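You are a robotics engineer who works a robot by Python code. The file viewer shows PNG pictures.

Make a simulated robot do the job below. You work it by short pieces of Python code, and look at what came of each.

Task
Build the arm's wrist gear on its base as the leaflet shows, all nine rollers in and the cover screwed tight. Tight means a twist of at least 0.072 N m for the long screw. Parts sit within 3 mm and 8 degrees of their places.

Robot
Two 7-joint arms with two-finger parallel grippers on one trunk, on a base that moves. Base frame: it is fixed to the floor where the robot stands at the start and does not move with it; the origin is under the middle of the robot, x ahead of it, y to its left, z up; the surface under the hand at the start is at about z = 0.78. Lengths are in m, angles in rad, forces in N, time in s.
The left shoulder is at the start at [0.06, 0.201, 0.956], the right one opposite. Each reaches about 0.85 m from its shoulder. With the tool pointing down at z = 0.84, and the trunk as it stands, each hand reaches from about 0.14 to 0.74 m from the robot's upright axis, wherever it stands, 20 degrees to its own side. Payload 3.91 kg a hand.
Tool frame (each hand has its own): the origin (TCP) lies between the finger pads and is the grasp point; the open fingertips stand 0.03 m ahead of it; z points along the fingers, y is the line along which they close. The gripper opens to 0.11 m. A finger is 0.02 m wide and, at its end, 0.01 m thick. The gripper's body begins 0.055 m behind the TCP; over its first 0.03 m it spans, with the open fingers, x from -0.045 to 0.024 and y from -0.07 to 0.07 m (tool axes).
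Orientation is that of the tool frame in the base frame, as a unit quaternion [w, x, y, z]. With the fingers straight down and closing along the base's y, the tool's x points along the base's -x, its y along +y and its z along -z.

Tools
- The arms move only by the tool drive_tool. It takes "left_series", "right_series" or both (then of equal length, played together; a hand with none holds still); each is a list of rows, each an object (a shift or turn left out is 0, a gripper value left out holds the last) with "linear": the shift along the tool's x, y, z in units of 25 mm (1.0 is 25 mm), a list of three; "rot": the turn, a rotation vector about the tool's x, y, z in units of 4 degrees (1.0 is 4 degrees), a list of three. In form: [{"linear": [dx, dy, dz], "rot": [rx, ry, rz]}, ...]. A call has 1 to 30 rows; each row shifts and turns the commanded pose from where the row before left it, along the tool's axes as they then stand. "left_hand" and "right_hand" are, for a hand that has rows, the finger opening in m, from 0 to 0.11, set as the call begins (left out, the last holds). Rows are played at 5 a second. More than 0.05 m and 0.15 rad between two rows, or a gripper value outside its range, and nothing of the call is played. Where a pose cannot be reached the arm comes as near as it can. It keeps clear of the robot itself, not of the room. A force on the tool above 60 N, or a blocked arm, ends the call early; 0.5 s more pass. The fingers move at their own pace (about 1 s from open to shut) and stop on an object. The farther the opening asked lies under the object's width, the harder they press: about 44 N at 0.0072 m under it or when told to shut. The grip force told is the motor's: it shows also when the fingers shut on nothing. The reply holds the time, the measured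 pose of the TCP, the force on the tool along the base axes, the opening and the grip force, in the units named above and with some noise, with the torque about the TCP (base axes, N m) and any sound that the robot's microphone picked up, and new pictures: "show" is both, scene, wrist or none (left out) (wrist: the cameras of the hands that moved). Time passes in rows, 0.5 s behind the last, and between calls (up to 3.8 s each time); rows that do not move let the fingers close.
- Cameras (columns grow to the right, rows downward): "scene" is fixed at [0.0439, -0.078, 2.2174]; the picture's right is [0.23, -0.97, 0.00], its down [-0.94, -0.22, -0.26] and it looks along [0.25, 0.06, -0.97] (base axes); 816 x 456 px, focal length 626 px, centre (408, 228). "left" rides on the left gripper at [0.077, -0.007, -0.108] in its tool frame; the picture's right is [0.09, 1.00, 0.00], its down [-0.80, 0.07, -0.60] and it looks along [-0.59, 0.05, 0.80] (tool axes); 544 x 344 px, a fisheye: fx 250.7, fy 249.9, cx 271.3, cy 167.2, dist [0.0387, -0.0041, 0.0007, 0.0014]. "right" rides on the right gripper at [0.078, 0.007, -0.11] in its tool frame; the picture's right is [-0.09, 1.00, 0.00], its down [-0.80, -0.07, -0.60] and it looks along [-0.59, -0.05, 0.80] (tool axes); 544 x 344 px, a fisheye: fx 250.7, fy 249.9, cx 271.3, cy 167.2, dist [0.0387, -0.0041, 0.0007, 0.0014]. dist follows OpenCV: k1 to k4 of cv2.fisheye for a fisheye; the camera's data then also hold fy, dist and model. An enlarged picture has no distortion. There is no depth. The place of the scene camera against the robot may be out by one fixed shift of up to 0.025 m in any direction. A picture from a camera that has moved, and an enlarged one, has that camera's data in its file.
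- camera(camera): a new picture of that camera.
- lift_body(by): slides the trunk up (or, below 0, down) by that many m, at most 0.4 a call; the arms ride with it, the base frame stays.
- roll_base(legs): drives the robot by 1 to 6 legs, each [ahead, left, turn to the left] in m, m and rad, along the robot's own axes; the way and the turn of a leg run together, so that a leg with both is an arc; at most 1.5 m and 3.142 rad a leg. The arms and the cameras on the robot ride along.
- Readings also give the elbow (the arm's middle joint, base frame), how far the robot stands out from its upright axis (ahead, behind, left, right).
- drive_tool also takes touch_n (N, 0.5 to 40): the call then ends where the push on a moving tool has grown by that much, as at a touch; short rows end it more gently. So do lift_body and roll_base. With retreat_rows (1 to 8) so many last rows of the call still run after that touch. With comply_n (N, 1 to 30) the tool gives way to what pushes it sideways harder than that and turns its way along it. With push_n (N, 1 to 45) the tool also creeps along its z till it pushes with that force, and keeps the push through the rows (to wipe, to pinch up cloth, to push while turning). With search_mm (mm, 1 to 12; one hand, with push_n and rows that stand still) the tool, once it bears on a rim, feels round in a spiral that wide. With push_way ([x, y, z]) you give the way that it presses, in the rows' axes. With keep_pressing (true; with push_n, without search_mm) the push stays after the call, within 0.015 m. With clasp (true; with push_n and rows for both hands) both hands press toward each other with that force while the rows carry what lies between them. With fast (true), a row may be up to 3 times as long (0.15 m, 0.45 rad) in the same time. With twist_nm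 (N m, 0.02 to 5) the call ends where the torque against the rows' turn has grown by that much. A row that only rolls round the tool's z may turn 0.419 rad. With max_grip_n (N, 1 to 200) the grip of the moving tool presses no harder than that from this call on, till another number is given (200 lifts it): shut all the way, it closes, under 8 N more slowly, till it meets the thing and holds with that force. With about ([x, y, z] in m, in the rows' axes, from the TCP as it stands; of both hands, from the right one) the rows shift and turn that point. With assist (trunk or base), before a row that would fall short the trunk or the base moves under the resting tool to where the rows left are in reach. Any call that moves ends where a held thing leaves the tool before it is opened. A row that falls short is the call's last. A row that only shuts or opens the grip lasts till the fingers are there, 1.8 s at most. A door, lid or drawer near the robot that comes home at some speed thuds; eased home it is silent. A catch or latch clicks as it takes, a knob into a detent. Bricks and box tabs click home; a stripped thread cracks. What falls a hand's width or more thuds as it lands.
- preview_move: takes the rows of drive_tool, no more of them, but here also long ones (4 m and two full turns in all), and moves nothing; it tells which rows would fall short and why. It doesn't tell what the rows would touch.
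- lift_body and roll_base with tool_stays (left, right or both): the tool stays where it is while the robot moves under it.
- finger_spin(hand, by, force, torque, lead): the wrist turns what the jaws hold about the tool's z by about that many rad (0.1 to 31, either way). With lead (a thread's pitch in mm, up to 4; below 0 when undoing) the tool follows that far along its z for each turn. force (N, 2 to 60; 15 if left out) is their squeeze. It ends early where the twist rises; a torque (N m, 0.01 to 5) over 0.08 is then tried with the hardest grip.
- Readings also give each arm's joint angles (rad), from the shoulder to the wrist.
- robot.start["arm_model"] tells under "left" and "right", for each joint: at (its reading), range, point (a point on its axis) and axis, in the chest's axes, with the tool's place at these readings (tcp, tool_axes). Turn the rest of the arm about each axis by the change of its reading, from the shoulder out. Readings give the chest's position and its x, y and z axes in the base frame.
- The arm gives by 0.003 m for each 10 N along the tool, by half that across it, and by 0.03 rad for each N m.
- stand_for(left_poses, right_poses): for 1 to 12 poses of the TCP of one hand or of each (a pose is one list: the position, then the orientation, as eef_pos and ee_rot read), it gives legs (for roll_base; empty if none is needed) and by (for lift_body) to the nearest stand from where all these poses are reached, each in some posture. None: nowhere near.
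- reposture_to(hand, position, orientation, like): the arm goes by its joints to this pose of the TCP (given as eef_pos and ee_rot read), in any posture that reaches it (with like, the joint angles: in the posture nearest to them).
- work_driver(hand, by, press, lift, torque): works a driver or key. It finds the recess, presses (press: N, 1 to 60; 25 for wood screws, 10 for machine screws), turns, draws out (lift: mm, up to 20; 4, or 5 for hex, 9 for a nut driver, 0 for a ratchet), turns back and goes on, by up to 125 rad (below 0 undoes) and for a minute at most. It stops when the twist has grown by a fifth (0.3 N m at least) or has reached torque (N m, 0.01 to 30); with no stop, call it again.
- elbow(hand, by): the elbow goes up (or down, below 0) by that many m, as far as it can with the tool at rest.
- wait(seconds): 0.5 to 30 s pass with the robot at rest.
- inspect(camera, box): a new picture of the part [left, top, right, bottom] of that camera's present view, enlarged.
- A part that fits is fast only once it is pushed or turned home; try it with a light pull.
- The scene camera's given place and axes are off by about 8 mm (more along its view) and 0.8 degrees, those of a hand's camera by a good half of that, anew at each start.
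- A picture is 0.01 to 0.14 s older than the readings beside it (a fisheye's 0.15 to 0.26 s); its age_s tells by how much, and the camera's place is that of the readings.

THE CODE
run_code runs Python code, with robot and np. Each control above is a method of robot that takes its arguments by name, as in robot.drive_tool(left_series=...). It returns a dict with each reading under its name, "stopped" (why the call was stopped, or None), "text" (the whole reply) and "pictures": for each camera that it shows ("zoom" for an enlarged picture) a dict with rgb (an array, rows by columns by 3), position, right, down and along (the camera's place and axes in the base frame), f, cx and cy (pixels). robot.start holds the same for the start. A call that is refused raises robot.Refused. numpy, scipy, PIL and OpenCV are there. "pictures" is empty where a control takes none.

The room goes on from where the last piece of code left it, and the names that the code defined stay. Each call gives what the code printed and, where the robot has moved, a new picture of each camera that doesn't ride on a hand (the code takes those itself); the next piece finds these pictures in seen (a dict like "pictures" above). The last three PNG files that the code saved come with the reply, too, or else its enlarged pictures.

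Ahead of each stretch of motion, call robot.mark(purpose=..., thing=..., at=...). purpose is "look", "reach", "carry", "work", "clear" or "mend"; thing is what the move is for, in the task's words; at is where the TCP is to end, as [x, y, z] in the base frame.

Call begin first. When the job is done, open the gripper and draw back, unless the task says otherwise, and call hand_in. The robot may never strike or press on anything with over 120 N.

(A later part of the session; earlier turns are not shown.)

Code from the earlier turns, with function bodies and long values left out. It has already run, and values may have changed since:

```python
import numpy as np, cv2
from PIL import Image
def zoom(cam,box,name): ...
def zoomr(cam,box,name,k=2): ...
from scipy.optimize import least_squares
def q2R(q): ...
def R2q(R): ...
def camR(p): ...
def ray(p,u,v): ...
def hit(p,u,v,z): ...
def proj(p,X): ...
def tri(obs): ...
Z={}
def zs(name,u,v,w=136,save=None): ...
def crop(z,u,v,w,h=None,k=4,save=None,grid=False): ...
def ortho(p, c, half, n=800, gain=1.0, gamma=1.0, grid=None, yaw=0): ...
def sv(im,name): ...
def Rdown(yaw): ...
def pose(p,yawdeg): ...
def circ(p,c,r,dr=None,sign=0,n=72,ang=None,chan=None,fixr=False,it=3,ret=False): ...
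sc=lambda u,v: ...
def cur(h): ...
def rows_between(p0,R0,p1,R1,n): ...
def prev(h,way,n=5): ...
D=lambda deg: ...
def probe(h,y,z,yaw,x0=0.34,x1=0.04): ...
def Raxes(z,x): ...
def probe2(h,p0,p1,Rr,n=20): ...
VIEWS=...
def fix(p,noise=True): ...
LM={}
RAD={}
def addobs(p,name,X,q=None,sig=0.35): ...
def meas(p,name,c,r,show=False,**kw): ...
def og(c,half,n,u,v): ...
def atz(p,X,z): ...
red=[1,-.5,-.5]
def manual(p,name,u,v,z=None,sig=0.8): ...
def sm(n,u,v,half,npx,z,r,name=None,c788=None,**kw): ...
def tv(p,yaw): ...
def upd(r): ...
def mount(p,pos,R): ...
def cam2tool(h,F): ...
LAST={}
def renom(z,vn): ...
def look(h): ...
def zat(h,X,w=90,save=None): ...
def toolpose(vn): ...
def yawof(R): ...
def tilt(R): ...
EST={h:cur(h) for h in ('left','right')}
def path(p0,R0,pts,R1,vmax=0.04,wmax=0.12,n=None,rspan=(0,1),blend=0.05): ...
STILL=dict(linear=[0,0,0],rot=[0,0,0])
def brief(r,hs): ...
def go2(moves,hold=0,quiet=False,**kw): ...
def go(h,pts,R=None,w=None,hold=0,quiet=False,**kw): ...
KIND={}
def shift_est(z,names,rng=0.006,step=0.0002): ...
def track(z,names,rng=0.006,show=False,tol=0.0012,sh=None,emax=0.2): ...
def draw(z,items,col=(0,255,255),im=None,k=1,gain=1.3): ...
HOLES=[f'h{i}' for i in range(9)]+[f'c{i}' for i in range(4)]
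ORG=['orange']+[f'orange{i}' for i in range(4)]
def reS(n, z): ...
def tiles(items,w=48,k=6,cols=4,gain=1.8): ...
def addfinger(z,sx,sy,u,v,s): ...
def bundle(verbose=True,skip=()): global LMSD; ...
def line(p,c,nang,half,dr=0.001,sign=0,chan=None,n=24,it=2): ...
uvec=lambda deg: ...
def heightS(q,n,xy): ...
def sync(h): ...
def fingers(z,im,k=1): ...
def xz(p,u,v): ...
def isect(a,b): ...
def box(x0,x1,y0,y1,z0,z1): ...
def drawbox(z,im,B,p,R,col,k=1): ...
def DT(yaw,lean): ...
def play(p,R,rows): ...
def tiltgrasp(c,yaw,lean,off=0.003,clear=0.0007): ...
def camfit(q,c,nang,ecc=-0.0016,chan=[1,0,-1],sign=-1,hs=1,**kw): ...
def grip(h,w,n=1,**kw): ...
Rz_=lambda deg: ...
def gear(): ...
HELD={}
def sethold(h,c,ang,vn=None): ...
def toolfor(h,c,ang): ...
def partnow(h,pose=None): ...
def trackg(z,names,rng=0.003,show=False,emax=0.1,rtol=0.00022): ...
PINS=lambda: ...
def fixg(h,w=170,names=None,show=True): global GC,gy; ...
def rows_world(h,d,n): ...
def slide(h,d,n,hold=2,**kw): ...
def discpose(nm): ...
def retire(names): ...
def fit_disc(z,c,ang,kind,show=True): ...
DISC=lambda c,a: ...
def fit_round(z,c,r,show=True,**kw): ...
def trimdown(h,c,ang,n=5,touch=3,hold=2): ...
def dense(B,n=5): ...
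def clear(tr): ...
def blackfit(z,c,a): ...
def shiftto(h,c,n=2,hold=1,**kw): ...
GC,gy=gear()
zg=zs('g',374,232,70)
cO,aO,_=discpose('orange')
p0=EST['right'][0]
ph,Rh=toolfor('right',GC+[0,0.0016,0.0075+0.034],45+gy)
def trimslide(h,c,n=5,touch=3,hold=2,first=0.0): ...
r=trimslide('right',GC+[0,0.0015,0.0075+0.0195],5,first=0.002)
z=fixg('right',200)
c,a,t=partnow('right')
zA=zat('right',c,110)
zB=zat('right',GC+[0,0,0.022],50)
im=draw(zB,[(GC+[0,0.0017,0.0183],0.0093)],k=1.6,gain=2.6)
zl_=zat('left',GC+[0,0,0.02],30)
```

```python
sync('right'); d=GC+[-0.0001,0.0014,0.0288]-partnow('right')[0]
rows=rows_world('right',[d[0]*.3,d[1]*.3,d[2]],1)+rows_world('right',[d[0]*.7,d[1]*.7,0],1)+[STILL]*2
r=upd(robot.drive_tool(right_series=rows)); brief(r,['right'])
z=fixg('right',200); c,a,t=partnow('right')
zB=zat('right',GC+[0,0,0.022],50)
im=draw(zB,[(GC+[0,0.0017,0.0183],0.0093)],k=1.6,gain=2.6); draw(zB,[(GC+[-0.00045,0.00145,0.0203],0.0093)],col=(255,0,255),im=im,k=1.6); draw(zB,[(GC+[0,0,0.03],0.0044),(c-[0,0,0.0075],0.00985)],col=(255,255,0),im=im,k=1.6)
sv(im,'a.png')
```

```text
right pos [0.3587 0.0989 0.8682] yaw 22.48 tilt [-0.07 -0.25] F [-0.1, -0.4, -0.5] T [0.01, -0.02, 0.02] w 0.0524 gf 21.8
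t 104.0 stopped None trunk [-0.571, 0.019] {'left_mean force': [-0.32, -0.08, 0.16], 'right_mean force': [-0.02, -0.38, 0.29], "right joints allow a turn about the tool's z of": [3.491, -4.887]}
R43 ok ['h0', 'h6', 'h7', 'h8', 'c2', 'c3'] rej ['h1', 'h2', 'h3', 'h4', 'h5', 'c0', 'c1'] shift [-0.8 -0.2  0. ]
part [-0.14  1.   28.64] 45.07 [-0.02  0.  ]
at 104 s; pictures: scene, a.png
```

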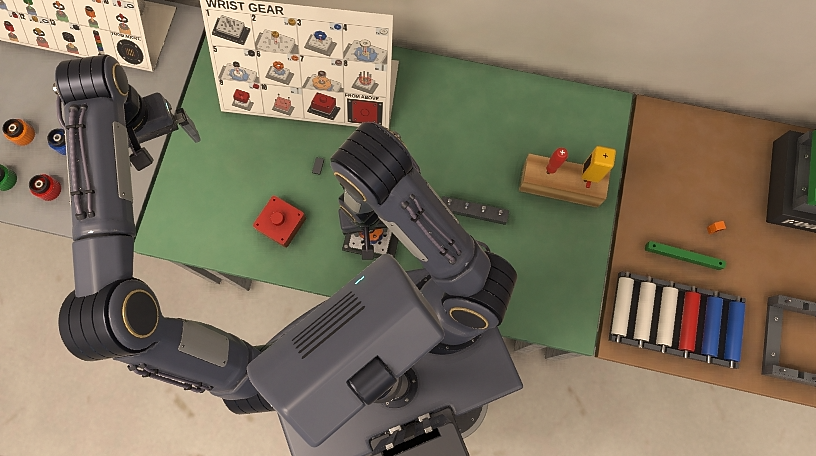

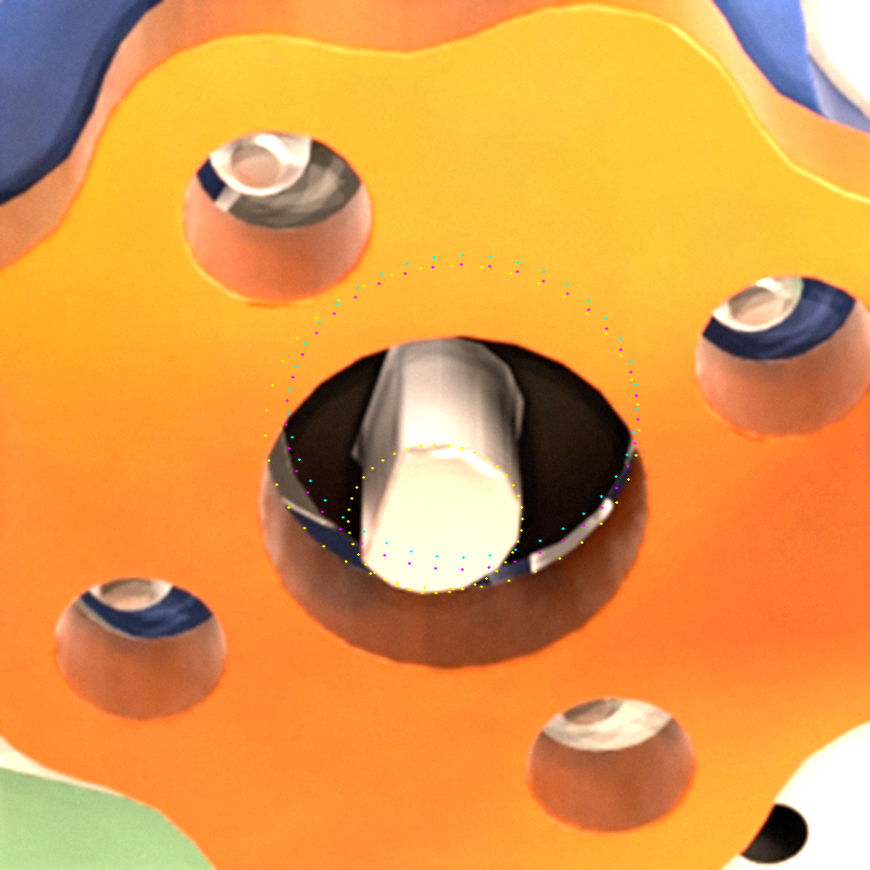

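```python
r=trimslide('right',GC+[-0.00025,0.00135,0.0184],7,touch=4)
z=fixg('right',200); c,a,t=partnow('right'); zA=zat('right',c,110)
sv(draw(zA,PINS()+DISC(c,a),k=1.6,gain=1.6),'a.png')
```

```text
right pos [0.3583 0.0994 0.8678] yaw 22.48 tilt [-0.07 -0.25] F [-0.6, 0.0, -1.2] T [0.01, 0.02, 0.01] w 0.0524 gf 21.2
t 105.3 stopped stopped in row 4 (right hand): the force on the tool changed by as much as was asked; the commanded pose now lies on the row's line, as far along as the tool got trunk [-0.571, 0.019] {"right joints allow a turn about the tool's z of": [3.491, -4.887], 'stopped in row 4 (right hand)': "the force on the tool changed by as much as was asked; the commanded pose now lies on the row's line, as far along as the tool got"}
R44 ok ['h0', 'h6', 'h7', 'h8', 'c2', 'c3'] rej ['h1', 'h2', 'h3', 'h4', 'h5', 'c0', 'c1'] shift [-1.  -0.6  0. ]
part [-0.36  1.86 28.37] 45.07 [-0.02 -0.01]
at 105 s; pictures: scene, a.png
```

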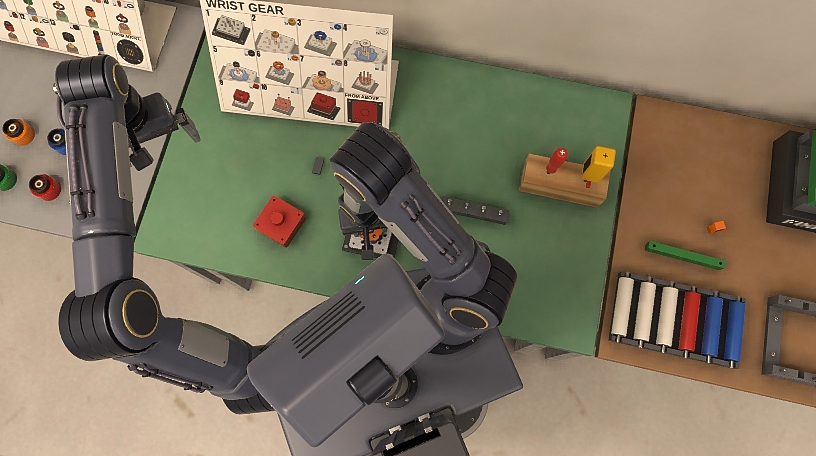

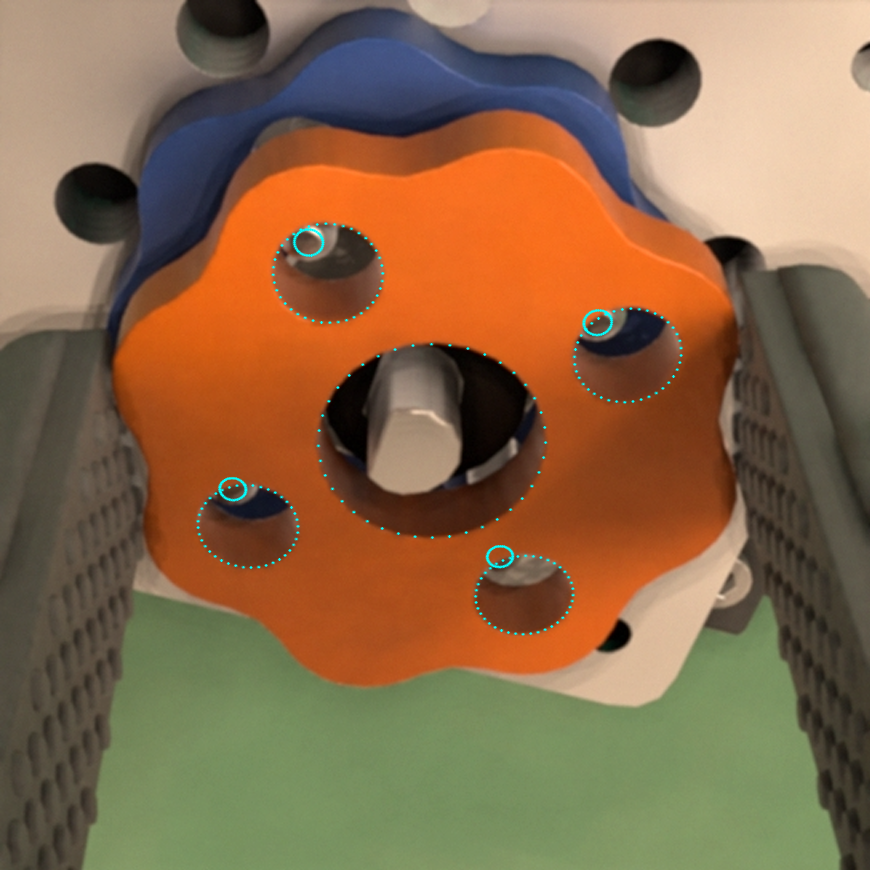

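```python
z38=VIEWS['R38']['zs'][-1]
def up(z,X,w,k,gain=1.5,gamma=0.7):
    u,v=proj(fix(z),X)[0]; u0,v0=int(u-w/2),int(v-w/2); im=np.array(Image.fromarray(z['rgb']).crop((u0,v0,u0+w,v0+w)).resize((w*k,w*k),Image.BICUBIC))
    return (np.clip(im/255.*gain,0,1)**gamma*255).astype(np.uint8),u0,v0
a1,_,_=up(z38,GC+[0,0.001,0.016],300,3); a2,_,_=up(zg,GC+[0,0.001,0.016],225,4)
sv(np.hstack([a1,a2]),'a.png')
```

```text
at 105 s; pictures: a.png
```

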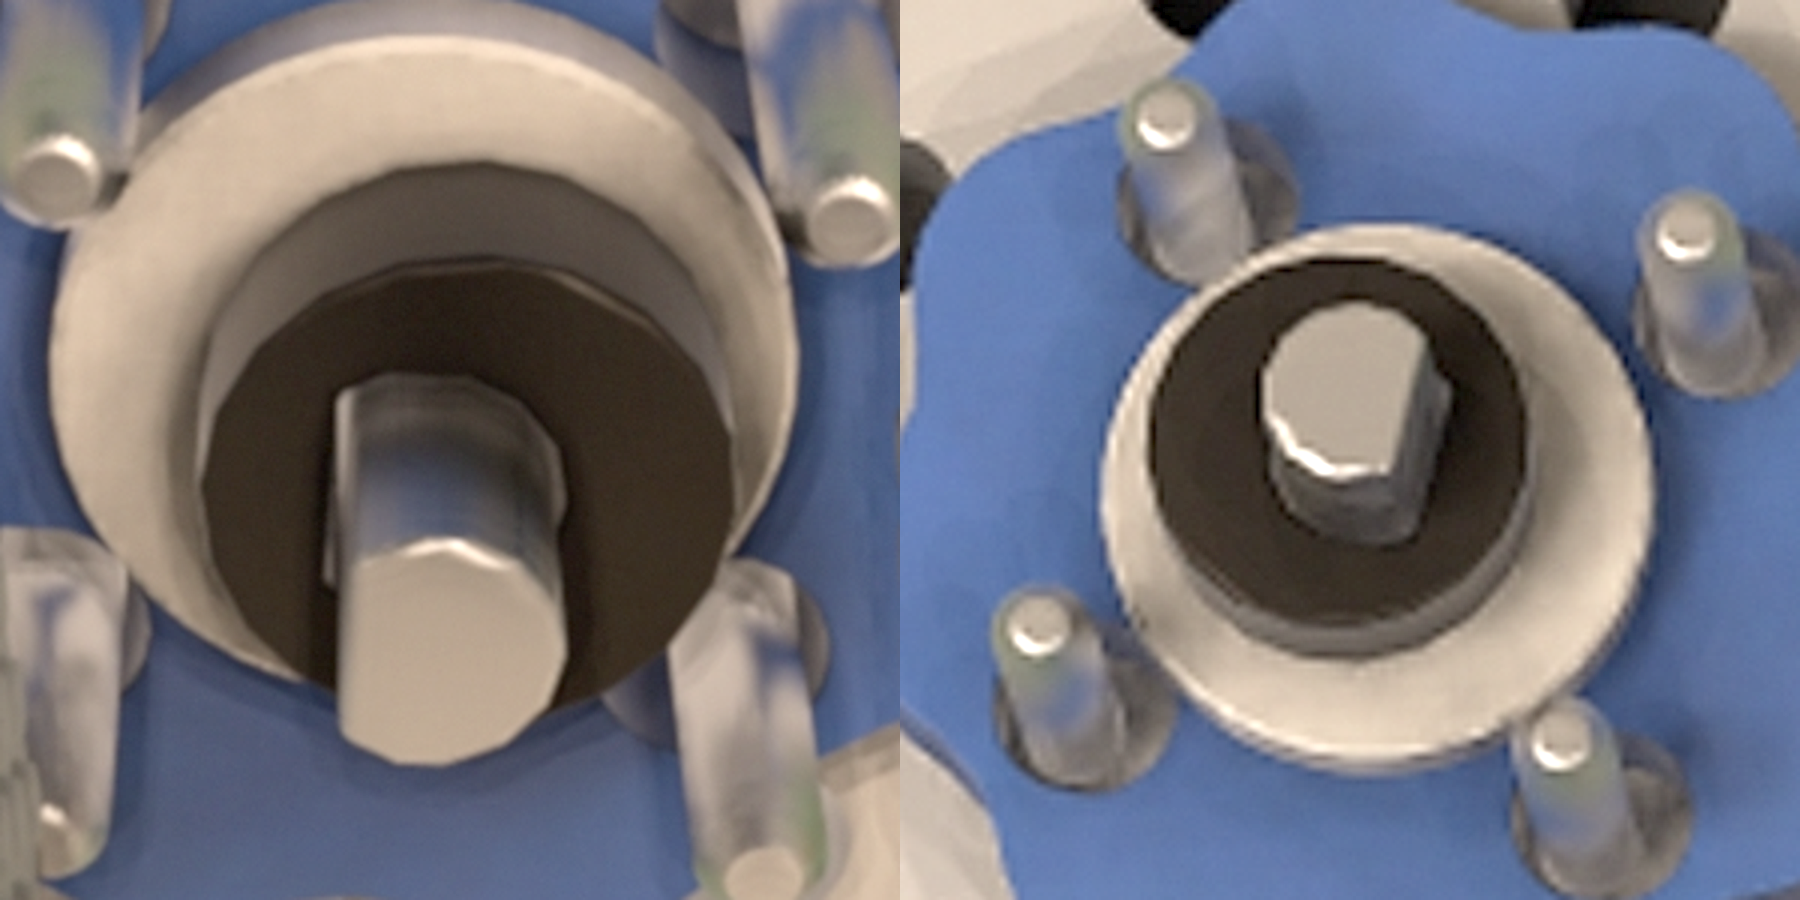

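```python
def edgepts(z,c,r,ang,sign,chan=None,dr=0.001,n=60):
    q=fix(z); img=z['rgb'].astype(np.float32); g=img.mean(2) if chan is None else img@np.array(chan,np.float32); g=cv2.GaussianBlur(np.sqrt(np.maximum(g,0)),(0,0),0.8)
    th=np.radians(np.linspace(*ang,n)); rs=np.linspace(r-dr,r+dr,81)
    X=np.stack([c[0]+np.outer(np.cos(th),rs),c[1]+np.outer(np.sin(th),rs),np.full((n,81),c[2])],2); uv=(proj(q,X.reshape(-1,3))-.5).astype(np.float32)
    v=cv2.remap(g,uv[:,0].reshape(n,81),uv[:,1].reshape(n,81),cv2.INTER_CUBIC); v=cv2.GaussianBlur(v,(0,1),sigmaX=2,sigmaY=0.01); d=np.gradient(v,axis=1)*sign; j=d[:,3:-3].argmax(1)+3
    P=X[np.arange(n),j]-q['position']; return q['position'],P/np.linalg.norm(P,axis=1)[:,None]
def fit3(sets,c,r,tiltfree=True):
    def f(x):
        nn=np.array([x[3],x[4],1.]) if tiltfree else np.array([0,0,1.]); nn=nn/np.linalg.norm(nn); out=[]
        for k,(o,dirs) in enumerate(sets):
            t=((x[:3]-o)@nn)/(dirs@nn); P=o+dirs*t[:,None]; out.append((np.linalg.norm(P-x[:3],axis=1)-r-x[5+k])*1e3)
        return np.r_[np.concatenate(out),x[5:]*1e3,x[3:5]*0.1]
    s=least_squares(f,np.r_[c,0,0,np.zeros(len(sets))],loss='cauchy',f_scale=0.1,x_scale=np.r_[[1e-3]*3,.1,.1,[1e-3]*len(sets)])
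    print(((s.x[:3]-GC)*1e3).round(2),'tilt',np.degrees(s.x[3:5]).round(1),'dr',(s.x[5:]*1e3).round(2),'res',np.median(np.abs(s.fun)).round(3)); return s.x
sets=[edgepts(z38,GC+[0.00065,0.0016,0.0183],0.0093,(0,354),1),edgepts(zg,GC+[0,0.00168,0.0183],0.0093,(0,354),1)]
fit3(sets,GC+[0,0.0016,0.019],0.0093); fit3(sets,GC+[0,0.0016,0.019],0.0093,False)
sets=[edgepts(z38,GC+[0.0,0.0,0.0108],0.01347,(60,300),-1,dr=0.0008),edgepts(zg,GC+[-0.0002,0,0.0108],0.01347,(-90,130),-1,dr=0.0008)]
fit3(sets,GC+[0,0,0.0108],0.01347); fit3(sets,GC+[0,0,0.0108],0.01347,False)
sets=[edgepts(z38,GC+[0.0,0.0,0.03],0.0044,(-20,200),-1,dr=0.0006),edgepts(zg,GC+[0,0,0.03],0.0044,(-20,130),-1,dr=0.0006)]
fit3(sets,GC+[0,0,0.03],0.0044,False)
```

```text
[-0.56  1.42 20.24] tilt [-0.8 -0.4] dr [-0.07  0.01] res 0.054
[-0.56  1.42 20.24] tilt [-0.  0.] dr [-0.03  0.03] res 0.053
[-0.49  0.02 11.75] tilt [1.8 0.4] dr [0.06 0.05] res 0.047
[-0.65 -0.03 12.29] tilt [-0. -0.] dr [-0.02  0.01] res 0.046
[-0.32  0.01 30.28] tilt [-0.  0.] dr [-0.03 -0.03] res 0.05
at 105 s; pictures: none, as the robot has not moved
```

```python
sync('right')
rows=rows_world('right',[0,-0.0005,0],2)+[STILL]*8
r=upd(robot.drive_tool(right_series=rows,push_n=3)); brief(r,['right'])
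z=fixg('right',200); c,a,t=partnow('right'); zA=zat('right',c,110)
sv(draw(zA,PINS()+DISC(c,a),k=1.4,gain=1.6),'a.png')
```

```text
right pos [0.3578 0.0989 0.8652] yaw 22.60 tilt [ 0.02 -0.11] F [-0.6, -0.6, -0.8] T [0.0, 0.03, -0.01] w 0.0524 gf 21.4
t 107.8 stopped None trunk [-0.571, 0.019] {'left_mean force': [0.14, 0.28, 0.0], 'right_mean force': [0.59, 0.16, 1.05], "right joints allow a turn about the tool's z of": [3.491, -4.887]}
R45 ok ['h6', 'h7', 'h8', 'c2', 'c3'] rej ['h0', 'h1', 'h2', 'h3', 'h4', 'h5', 'c0', 'c1'] shift [-0.4 -1.   0. ]
part [-0.35  1.94 25.  ] 45.14 [-0.03 -0.09]
at 108 s; pictures: scene, a.png
```

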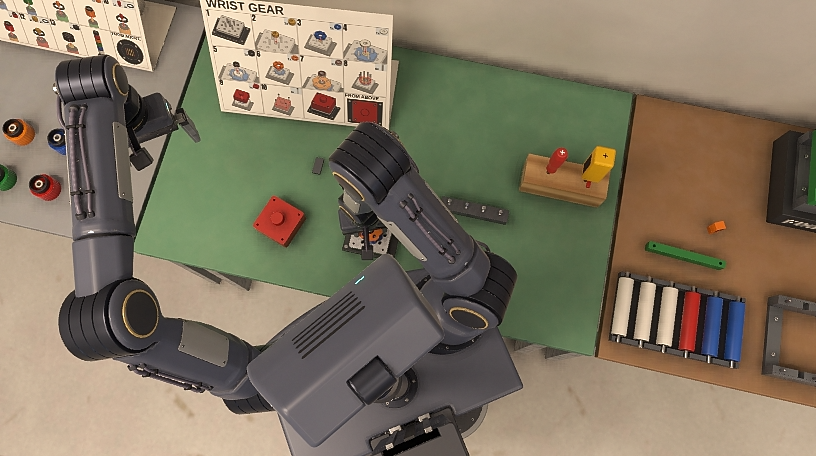

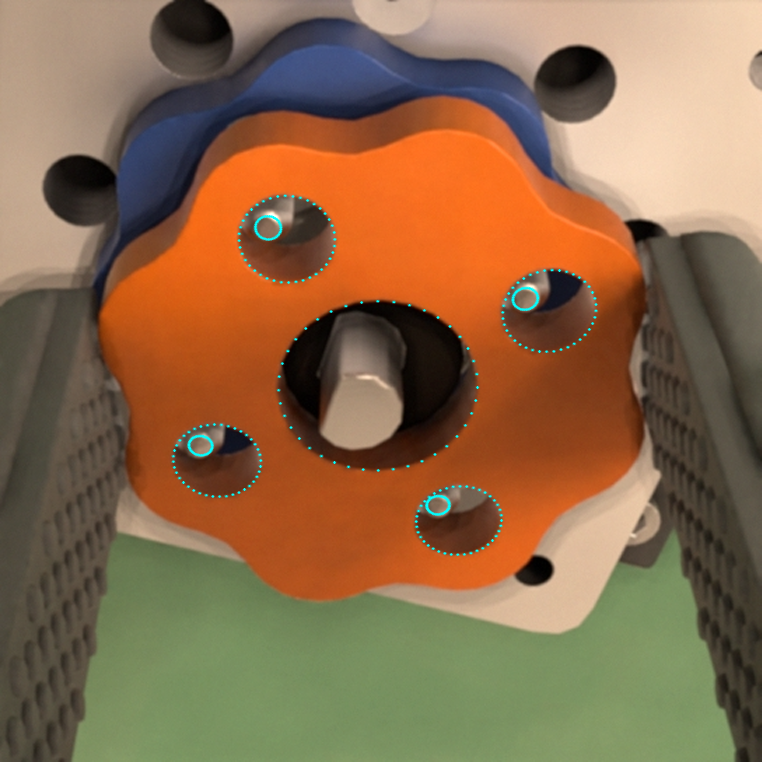

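```python
r=trimslide('right',GC+[-0.0001,0.0016,0.0192],5,touch=5)
z=fixg('right',200); c,a,t=partnow('right'); zA=zat('right',c,110)
sv(draw(zA,PINS()+DISC(c,a),k=1.4,gain=1.6),'a.png')
```

```text
right pos [0.3588 0.1002 0.8603] yaw 22.49 tilt [ 0.16 -0.2 ] F [-0.6, -0.1, 0.7] T [0.0, 0.02, -0.01] w 0.0524 gf 21.3
t 109.8 stopped stopped in row 7 (right hand): the force on the tool changed by as much as was asked; the commanded pose now lies on the row's line, as far along as the tool got trunk [-0.571, 0.019] {"right joints allow a turn about the tool's z of": [3.491, -4.887], 'stopped in row 7 (right hand)': "the force on the tool changed by as much as was asked; the commanded pose now lies on the row's line, as far along as the tool got"}
R46 ok ['h0', 'h6', 'h7', 'h8', 'c2', 'c3'] rej ['h1', 'h2', 'h3', 'h4', 'h5', 'c0', 'c1'] shift [0.6 0.2 0. ]
part [-0.3  1.8 20.2] 45.04 [-0.15 -0.01]
at 110 s; pictures: scene, a.png
```

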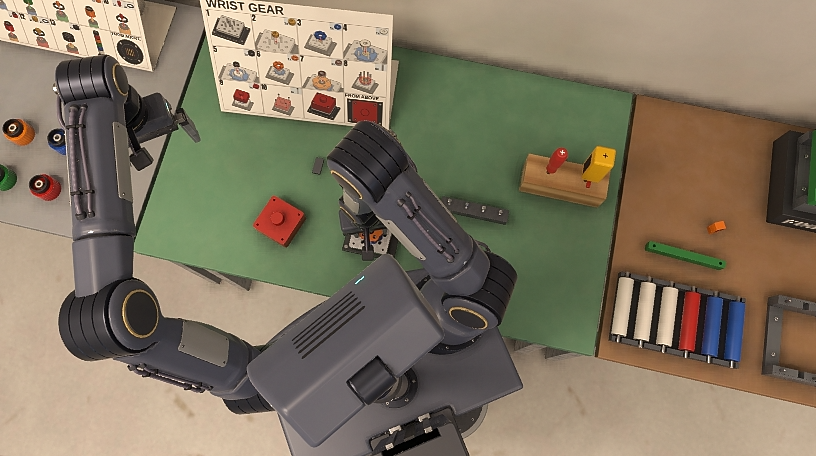

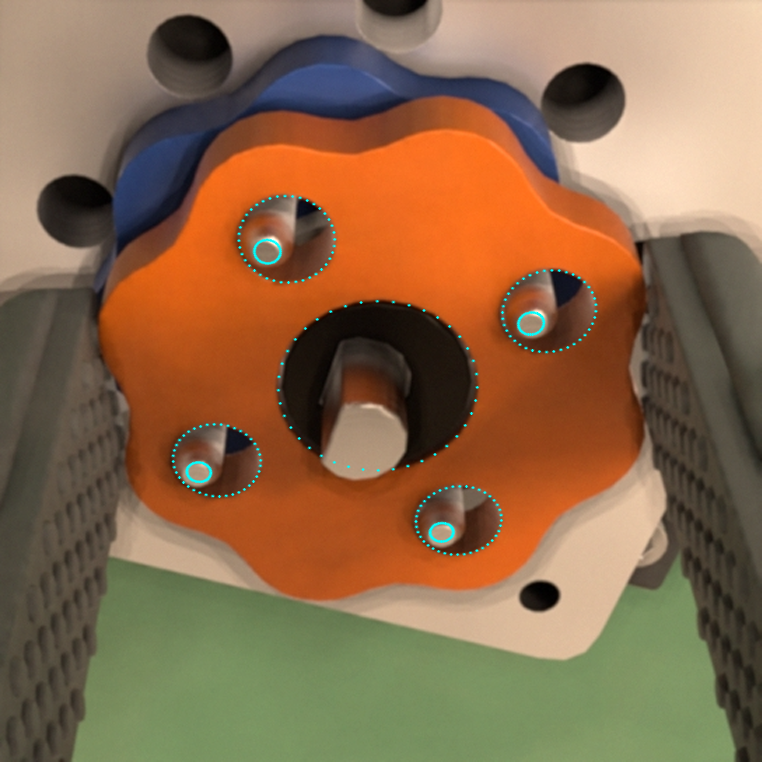

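```python
robot.mark(purpose='clear',thing='orange disc',at=[0.359,0.1,0.90])
sync('right'); r=grip('right',0.060,1); HELD.pop('right')
cE=LM['bear'].copy(); p0=EST['right'][0]; ph=cE+[0,0,0.03+0.014]
robot.mark(purpose='reach',thing='bearing',at=[float(cE[0]),float(cE[1]),0.812])
r=go('right',[p0+[0,0,0.05],[cE[0]-0.01,cE[1],0.895],ph],D(0),rspan=(0.2,0.9),blend=0.04,hold=3)
F=look('right'); z=zat('right',cE,90); ok=track(z,['bear'],0.004,show=True); im=draw(z,ok,k=1.3); bundle(False); GC,gy=gear()
cE=LM['bear'].copy(); p,R=toolpose(LAST['right']); print(p,yawof(R),tilt(R),cE)
print(circ(fix(z),cE,0.0048,dr=0.0008,sign=1),circ(fix(z),cE,0.0113,dr=0.0008,sign=-1))
zg=zs('g',374,232,70); zg['view']='S'
co,ao=GC+[0,0.0016,0.0197],45; P=np.array([circ(fix(zg),co+uvec(45+90*k)*0.0185,0.00447,dr=0.001,**KIND['orange'])[0] for k in range(4)]); print((P.mean(0)-GC)*1e3)
sv(np.hstack([im,ortho(fix(zg),GC+[0,0,0.0197],0.04,707,1.4,0.8,0.005)]),'a.png')
```

```text
right pos [0.3586 0.1005 0.8599] yaw 22.48 tilt [-0.05 -0.36] F [-0.4, -0.5, -0.2] T [-0.02, 0.01, 0.02] w 0.0594 gf 0.1
t 111.2 stopped None trunk [-0.571, 0.019] {'left_mean force': [0.18, 0.02, -0.01], 'right_mean force': [-0.15, -0.04, 0.46], "right joints allow a turn about the tool's z of": [3.491, -4.887]}
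right pos [0.5142 0.0978 0.8303] yaw 0.23 tilt [-0.11 -0.  ] F [0.4, 0.6, -1.3] T [0.01, 0.0, -0.04] w 0.0594 gf 0.0
t 113.6 stopped None trunk [-0.571, 0.019] {'left_mean force': [-0.23, -0.26, -0.21], 'right_mean force': [0.06, 0.1, -0.33], "right joints allow a turn about the tool's z of": [3.316, -4.712]}
R47 bear [-0.27  0.06  0.  ] 6.98 0.037 
[0.5141 0.0974 0.8312] 0.20089477705465453 [-0.0419 -0.0734] [0.5142 0.0982 0.7883]
(array([0.5145, 0.0982, 0.7883]), np.float64(0.0048704723174919015), np.float64(0.022636599592703102)) (array([0.5141, 0.0982, 0.7883]), np.float64(0.011455194281377964), np.float64(0.043588883874086555))
[-0.3746  1.694  19.7   ]
at 114 s; pictures: scene, a.png
```

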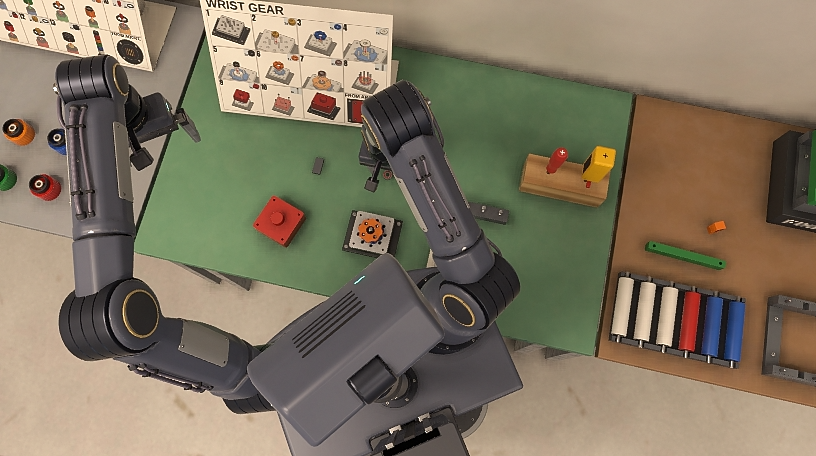

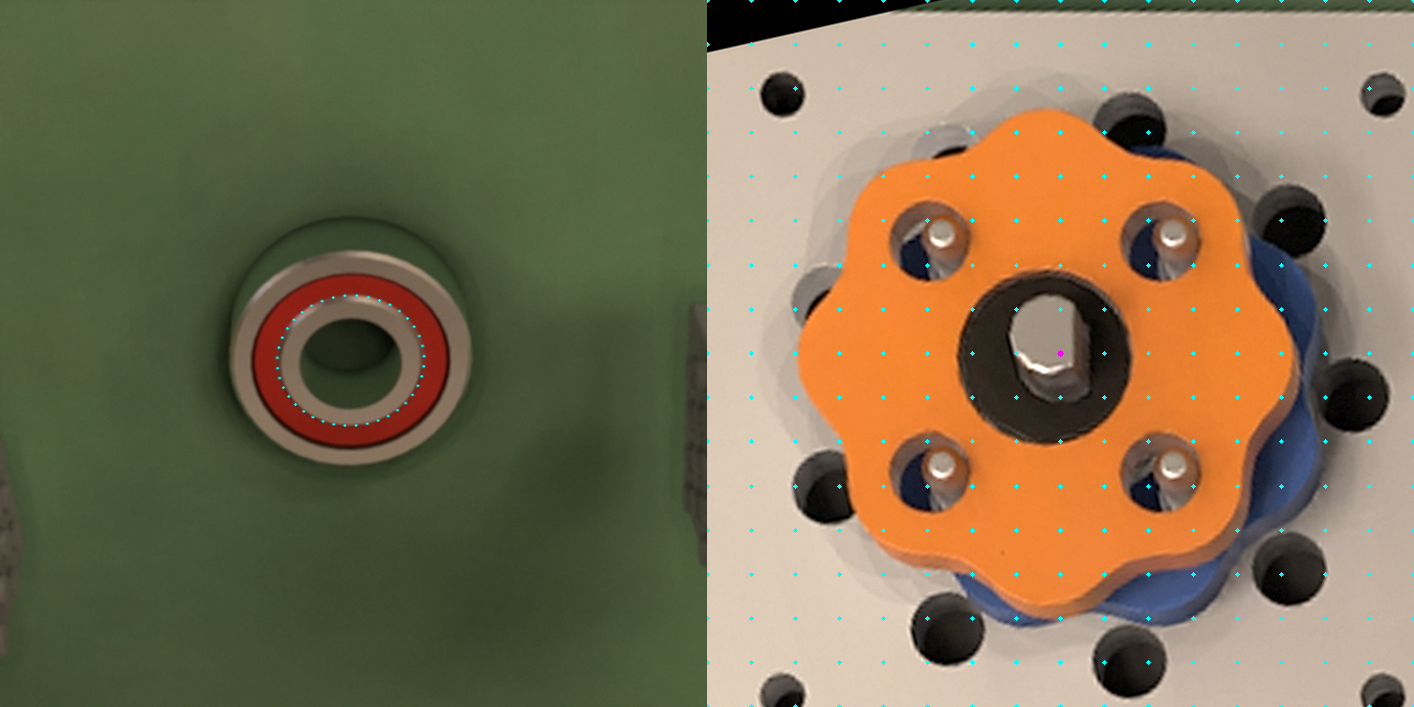

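```python
sync('right')
r=go('right',[[cE[0],cE[1],0.8130]],None,n=4,w=0.034,touch_n=4,hold=1)
F=look('right'); z=zat('right',cE,90); ok=track(z,['bear'],0.003,show=True); bundle(False); p,R=toolpose(LAST['right']); Hb=R.T@(LM['bear']-p); print(Hb*1e3); sync('right')
r=grip('right',0.0,1,max_grip_n=25)
F=look('right'); z=zat('right',cE,80); retire(['bear'])
def bearfit(z,c):
    q=fix(z); p,R=toolpose(z['view']); out=[]
    for rr,kw in ((0.0070,dict(sign=1,chan=red)),(0.00487,dict(sign=1)),(0.0091,dict(sign=-1,chan=red))):
        cc,r2,e=circ(q,c,rr,dr=0.0008,**kw); out.append(cc); print((R.T@(cc-p)*1e3).round(2),round(r2*1e3,3),round(e,3))
    return np.mean(out,0)
p,R=toolpose(LAST['right']); c=bearfit(z,p+R@[Hb[0],0,Hb[2]]); sethold('right',c,0); HELD['right']=(HELD['right'][0],D(0).T)
assert 0.02<r['right_grip_width']<0.024
p0=EST['right'][0]; GC,gy=gear()
ph,Rh=toolfor('right',GC+[0,0,0.008+0.030+0.006],gy)
robot.mark(purpose='carry',thing='bearing',at=[float(x) for x in ph-[0,0,0.016]])
r=go('right',[p0+[-0.005,0,0.10],ph+[0.008,0,0.028],ph],None,hold=3,blend=0.04)
z=fixg('right',190); c,a,t=partnow('right'); zA=zat('right',c,80); bearfit(zA,c)
sv(draw(zA,[(c,0.007),(c,0.00487),(GC+[0,0,0.03],0.0044)]+PINS(),k=1.3),'a.png')
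```

```text
right pos [0.5143 0.0987 0.814 ] yaw 0.34 tilt [-0.23 -0.12] F [-0.4, -0.2, 0.1] T [-0.02, -0.01, -0.01] w 0.0352 gf 0.1
t 115.0 stopped None trunk [-0.571, 0.019] {"right joints allow a turn about the tool's z of": [3.316, -4.712]}
R48 bear [-0.36 -0.17  0.  ] 7.0 0.027 
[ 0.861   0.0554 26.1673]
right pos [0.5146 0.0994 0.8139] yaw 0.34 tilt [ 0.   -0.23] F [-0.4, -0.8, -0.1] T [0.03, 0.0, 0.01] w 0.0219 gf 21.1
t 116.1 stopped None trunk [-0.571, 0.019] {'left_mean force': [0.04, 0.17, 0.08], 'right_mean force': [0.0, -0.01, 0.0], "right joints allow a turn about the tool's z of": [3.316, -4.712]}
[-0.06 -0.22 26.17] 7.046 0.024
[-0.36 -0.25 26.17] 4.908 0.022
[-0.09 -0.26 26.17] 9.196 0.026
right pos [0.3592 0.1008 0.8849] yaw 0.12 tilt [-0.23  0.23] F [0.2, 0.1, 0.2] T [0.02, 0.02, 0.0] w 0.0218 gf 26.2
t 118.8 stopped None trunk [-0.571, 0.019] {'left_mean force': [-0.28, 0.01, 0.48], 'right_mean force': [0.15, 0.0, -0.26], "right joints allow a turn about the tool's z of": [2.967, -5.236]}
R50 ok ['h6', 'h7', 'h8', 'c2', 'c3'] rej ['h0', 'h1', 'h2', 'h3', 'h4', 'h5', 'c0', 'c1'] shift [0.8 0.8 0. ]
part [-1.57  1.59 42.49] 0.19 [ 0.15 -0.21]
[-0.1  -0.22 26.17] 7.037 0.031
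[-0.37 -0.27 26.17] 4.912 0.027
[-0.08 -0.26 26.17] 9.163 0.033
at 119 s; pictures: scene, a.png
```

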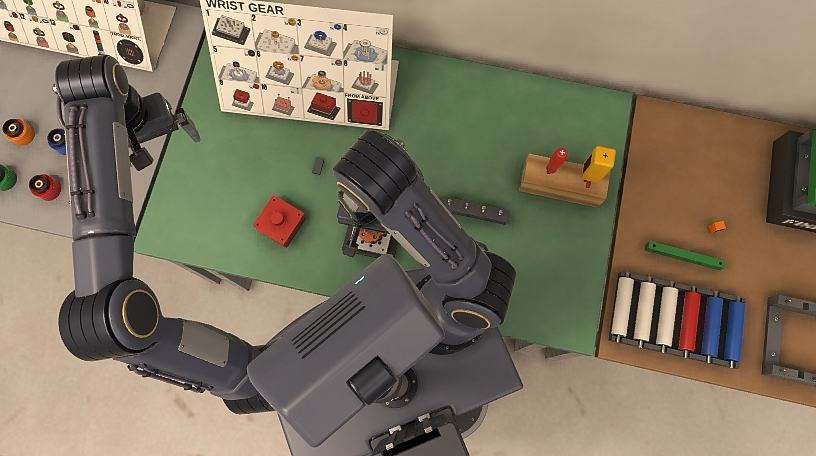

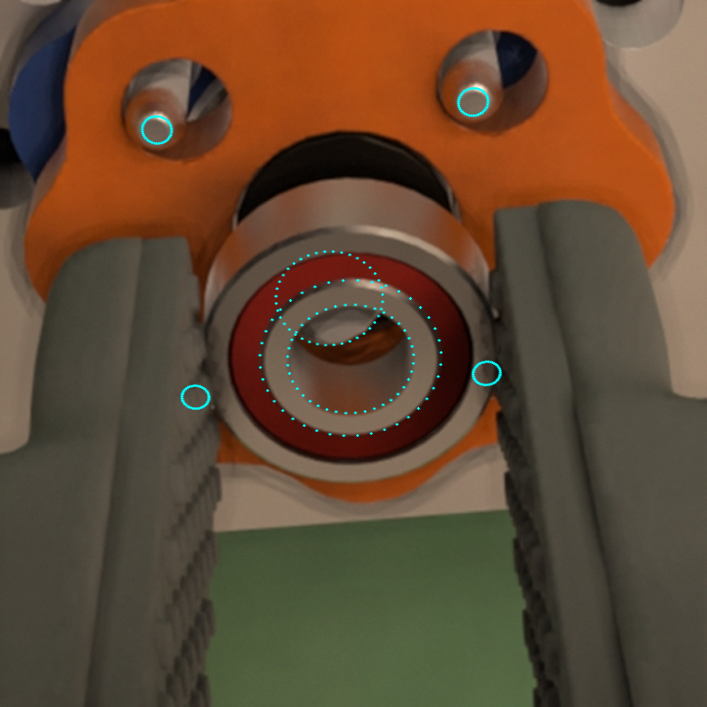

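```python
HELD['right']=(np.array([0.00028,-0.00024,0.0250]),HELD['right'][1])
c,a,t=partnow('right'); print((c-GC)*1e3)
r=shiftto('right',GC+[-0.0003,0.0005,0.008+0.0317],3,2)
z=fixg('right',190)
```

```text
[-2.013   1.5864 43.6562]
right pos [0.3614 0.0991 0.8816] yaw 0.12 tilt [-0.23  0.23] F [-0.1, -0.3, 0.1] T [0.0, -0.01, -0.01] w 0.0218 gf 26.3
t 119.9 stopped None trunk [-0.571, 0.019] {'left_mean force': [0.32, -0.03, -0.22], 'right_mean force': [0.18, 0.32, 0.0], "right joints allow a turn about the tool's z of": [3.142, -5.236]}
R51 ok ['h0', 'h5', 'h6', 'h7', 'h8', 'c2', 'c3'] rej ['h1', 'h2', 'h3', 'h4', 'c0', 'c1'] shift [0.  0.4 0. ]
part [ 0.15  0.62 39.85] 0.15 [ 0.2  -0.21]
at 120 s; pictures: scene, 444_zoom.png
```

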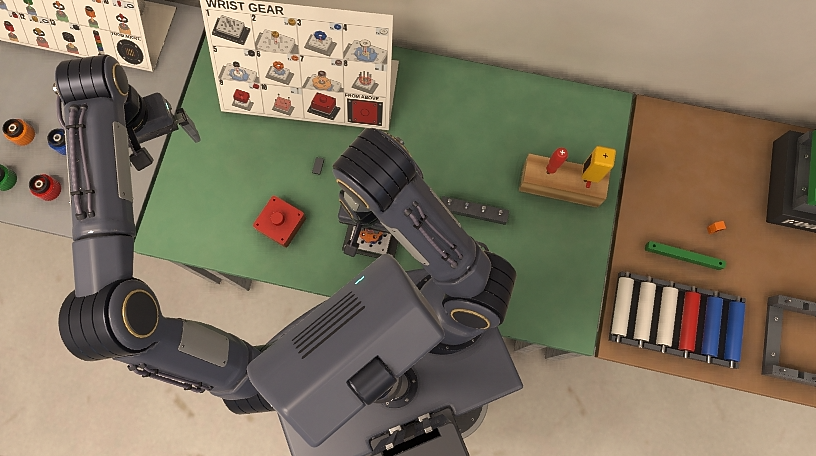

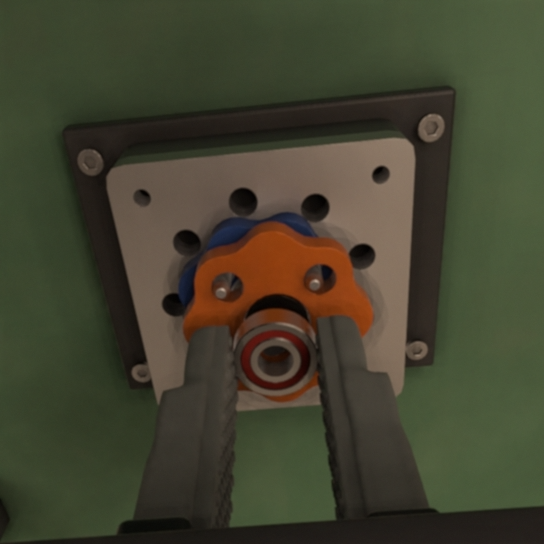

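```python
r=trimslide('right',GC+[0.0,0.0001,0.0278],8,touch=4)
z=fixg('right',190); c,a,t=partnow('right'); zA=zat('right',c,80)
sv(draw(zA,[(c,0.00487),(GC+[0,0,0.03],0.0044)]+PINS(),k=1.3),'a.png')
```

```text
right pos [0.3618 0.0995 0.8691] yaw 0.12 tilt [-0.34  0.23] F [-1.3, 0.3, 0.3] T [0.01, 0.02, 0.03] w 0.0218 gf 26.2
t 122.4 stopped None trunk [-0.571, 0.019] {'left_mean force': [0.13, -0.1, -0.04], 'right_mean force': [-0.26, 0.01, 0.1], "right joints allow a turn about the tool's z of": [3.142, -5.236]}
R52 ok ['h0', 'h5', 'h6', 'h7', 'h8', 'c2', 'c3'] rej ['h1', 'h2', 'h3', 'h4', 'c0', 'c1'] shift [0.6 0.4 0. ]
part [ 0.75 -0.22 27.54] 0.14 [ 0.28 -0.15]
at 122 s; pictures: scene, a.png
```

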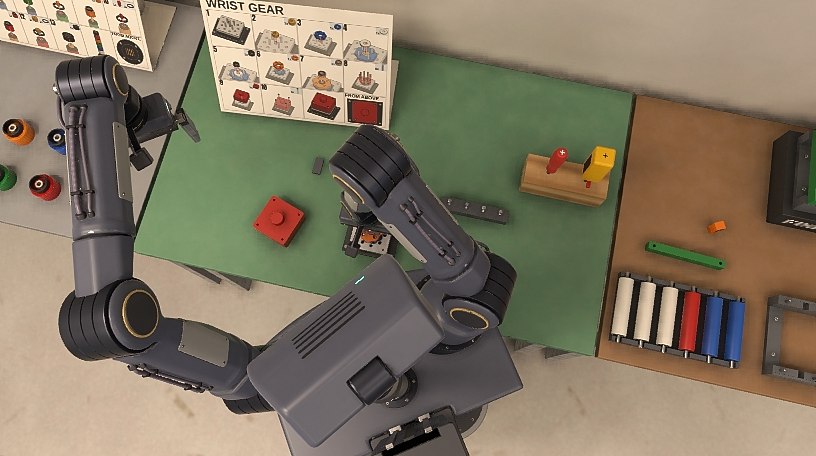

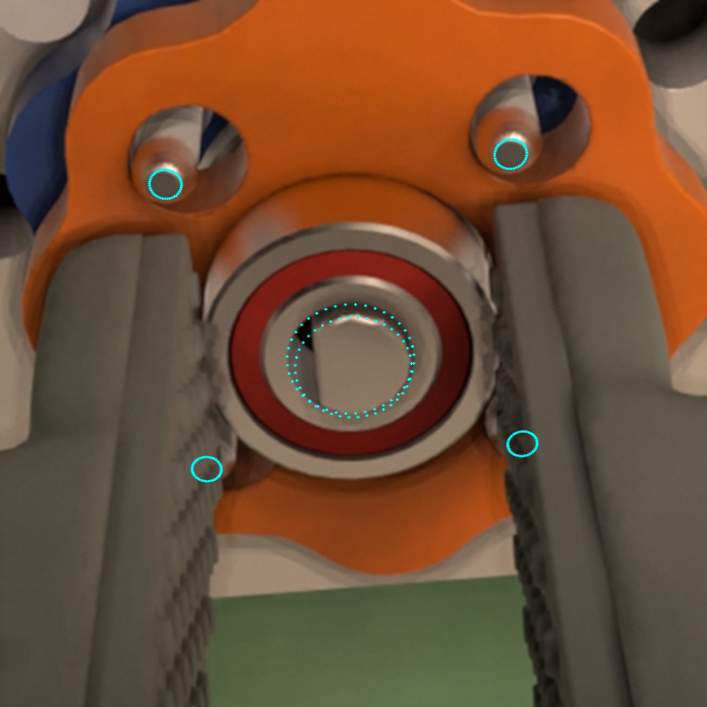

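```python
robot.mark(purpose='clear',thing='bearing',at=[0.362,0.1,0.95])
sync('right'); r=grip('right',0.030,1); HELD.pop('right')
p0=EST['right'][0]
r=go('right',[p0+[0.005,0,0.075]],D(10),rspan=(0.3,1),n=5,w=0.03)
robot.mark(purpose='reach',thing='rollers',at=[0.285,-0.072,0.944])
r=upd(robot.roll_base(legs=[[-0.0873,0.0472,-0.611]])); brief(r,['left','right']); print(r['robot x, y, heading'])
for h in ('left','right'): EST[h]=cur(h)
zg=zs('g',374,232,70); zg['view']='S'; GC,gy=gear()
cc,rr,e=circ(fix(zg),GC+[0,0,0.0275],0.007,dr=0.001,sign=1,chan=red); print((cc-GC)*1e3,rr)
sv(ortho(fix(zg),GC+[0,0,0.0275],0.04,707,1.4,0.8,0.005),'a.png')
F=look('right'); sv(F['rgb'],'b.png')
```

```text
right pos [0.362  0.0981 0.8692] yaw 0.12 tilt [-0.34  0.23] F [-0.8, 0.0, 0.8] T [0.04, 0.02, 0.01] w 0.0301 gf 0.0
t 123.3 stopped None trunk [-0.571, 0.019] {'left_mean force': [-0.3, 0.12, 0.36], 'right_mean force': [-0.93, 0.36, -0.29], "right joints allow a turn about the tool's z of": [3.142, -5.236]}
right pos [0.3672 0.0963 0.9449] yaw 9.87 tilt [ 0.01 -0.11] F [0.2, -0.9, 0.4] T [0.02, 0.01, 0.01] w 0.0301 gf 0.0
t 124.7 stopped None trunk [-0.571, 0.019] {"right joints allow a turn about the tool's z of": [3.142, -4.887]}
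left pos [0.435  0.219  1.2605] yaw 0.80 tilt [0. 0.] F [0.4, -0.2, -0.4] T [-0.05, 0.0, 0.01] w 0.1098 gf 0.1
right pos [ 0.2839 -0.0745  0.9447] yaw -24.24 tilt [-0.02 -0.11] F [0.4, 0.6, -0.3] T [0.0, -0.01, 0.02] w 0.0301 gf 0.1
t 127.0 stopped None trunk [-0.571, 0.019] {}
[-0.0315, -0.0015, 0.014]
[ 0.0602 -0.0964 27.5   ] 0.006947252241292099
at 127 s; pictures: scene, a.png, b.png
```

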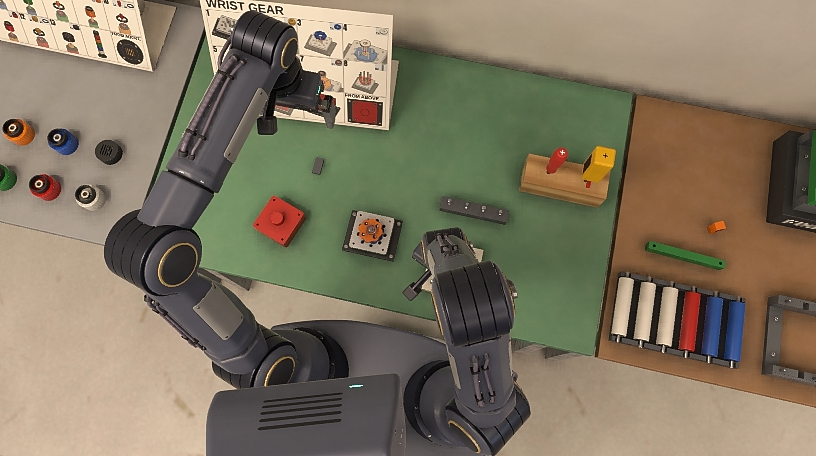

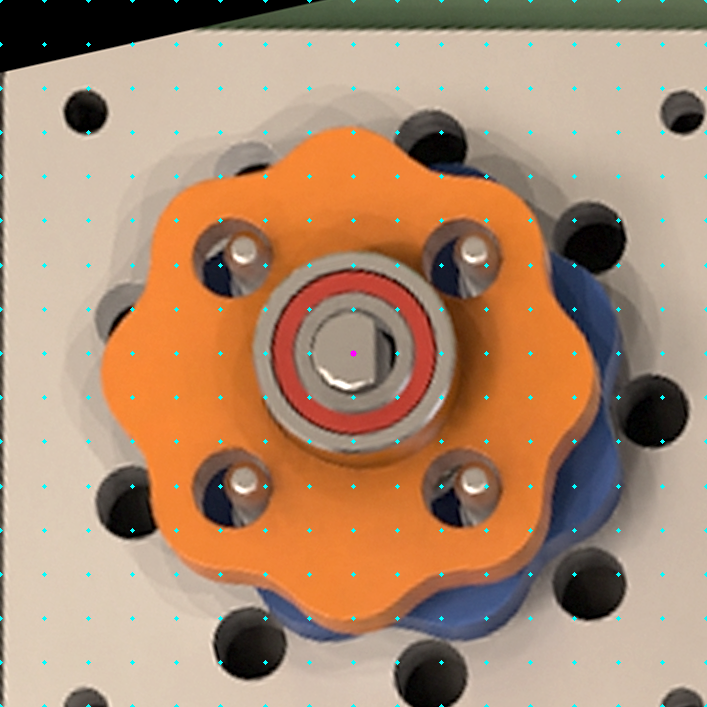

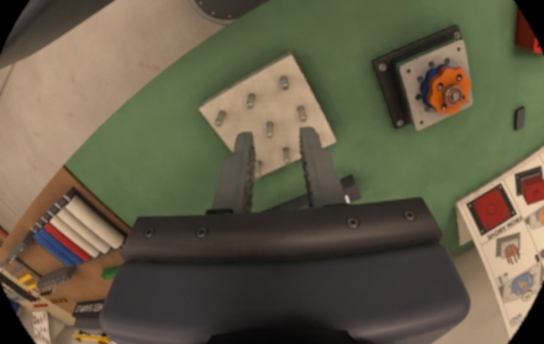

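```python
z=zat('right',GC,110); trackg(z,HOLES,rng=0.005,show=True); bundle(False)
zr_=np.mean([LM[f'r{i}'][2] for i in range(6)]); print(zr_)
for i in (6,7,8): reS(f'r{i}',zr_)
for i in range(9): print(LM[f'r{i}'],end=' ')
z1=zat('right',LM['r7'],110); Z['tr']=z1
im=draw(z1,[(LM[f'r{i}'],0.003) for i in range(9)],k=2,gain=1.1); sv(im,'a.png')
z9=VIEWS['R9']['zs'][0]
sv(np.hstack([draw(z9,[(LM[n]-[0,0,0.008],0.00425) for n in ('h4','h5','h3','h6')],k=2)[250:600,250:900],draw(z9,[(LM[n]-[0,0,0.010],0.00425) for n in ('h4','h5','h3','h6')],k=2)[250:600,250:900]]),'b.png')
```

```text
R53 ok ['c0', 'c2', 'c3'] rej ['h0', 'h1', 'h2', 'h3', 'h4', 'h5', 'h6', 'h7', 'h8', 'c1'] shift [-0.2  0.6  0. ]
0.8262927145610471
[ 0.3601 -0.0617  0.8261] [ 0.3603 -0.1019  0.8259] [ 0.3603 -0.1416  0.8264] [ 0.3204 -0.0618  0.8262] [ 0.3203 -0.1018  0.8262] [ 0.3201 -0.1417  0.8268] [ 0.2807 -0.0617  0.8263] [ 0.2804 -0.1016  0.8263] [ 0.2803 -0.1415  0.8263]
at 127 s; pictures: a.png, b.png
```

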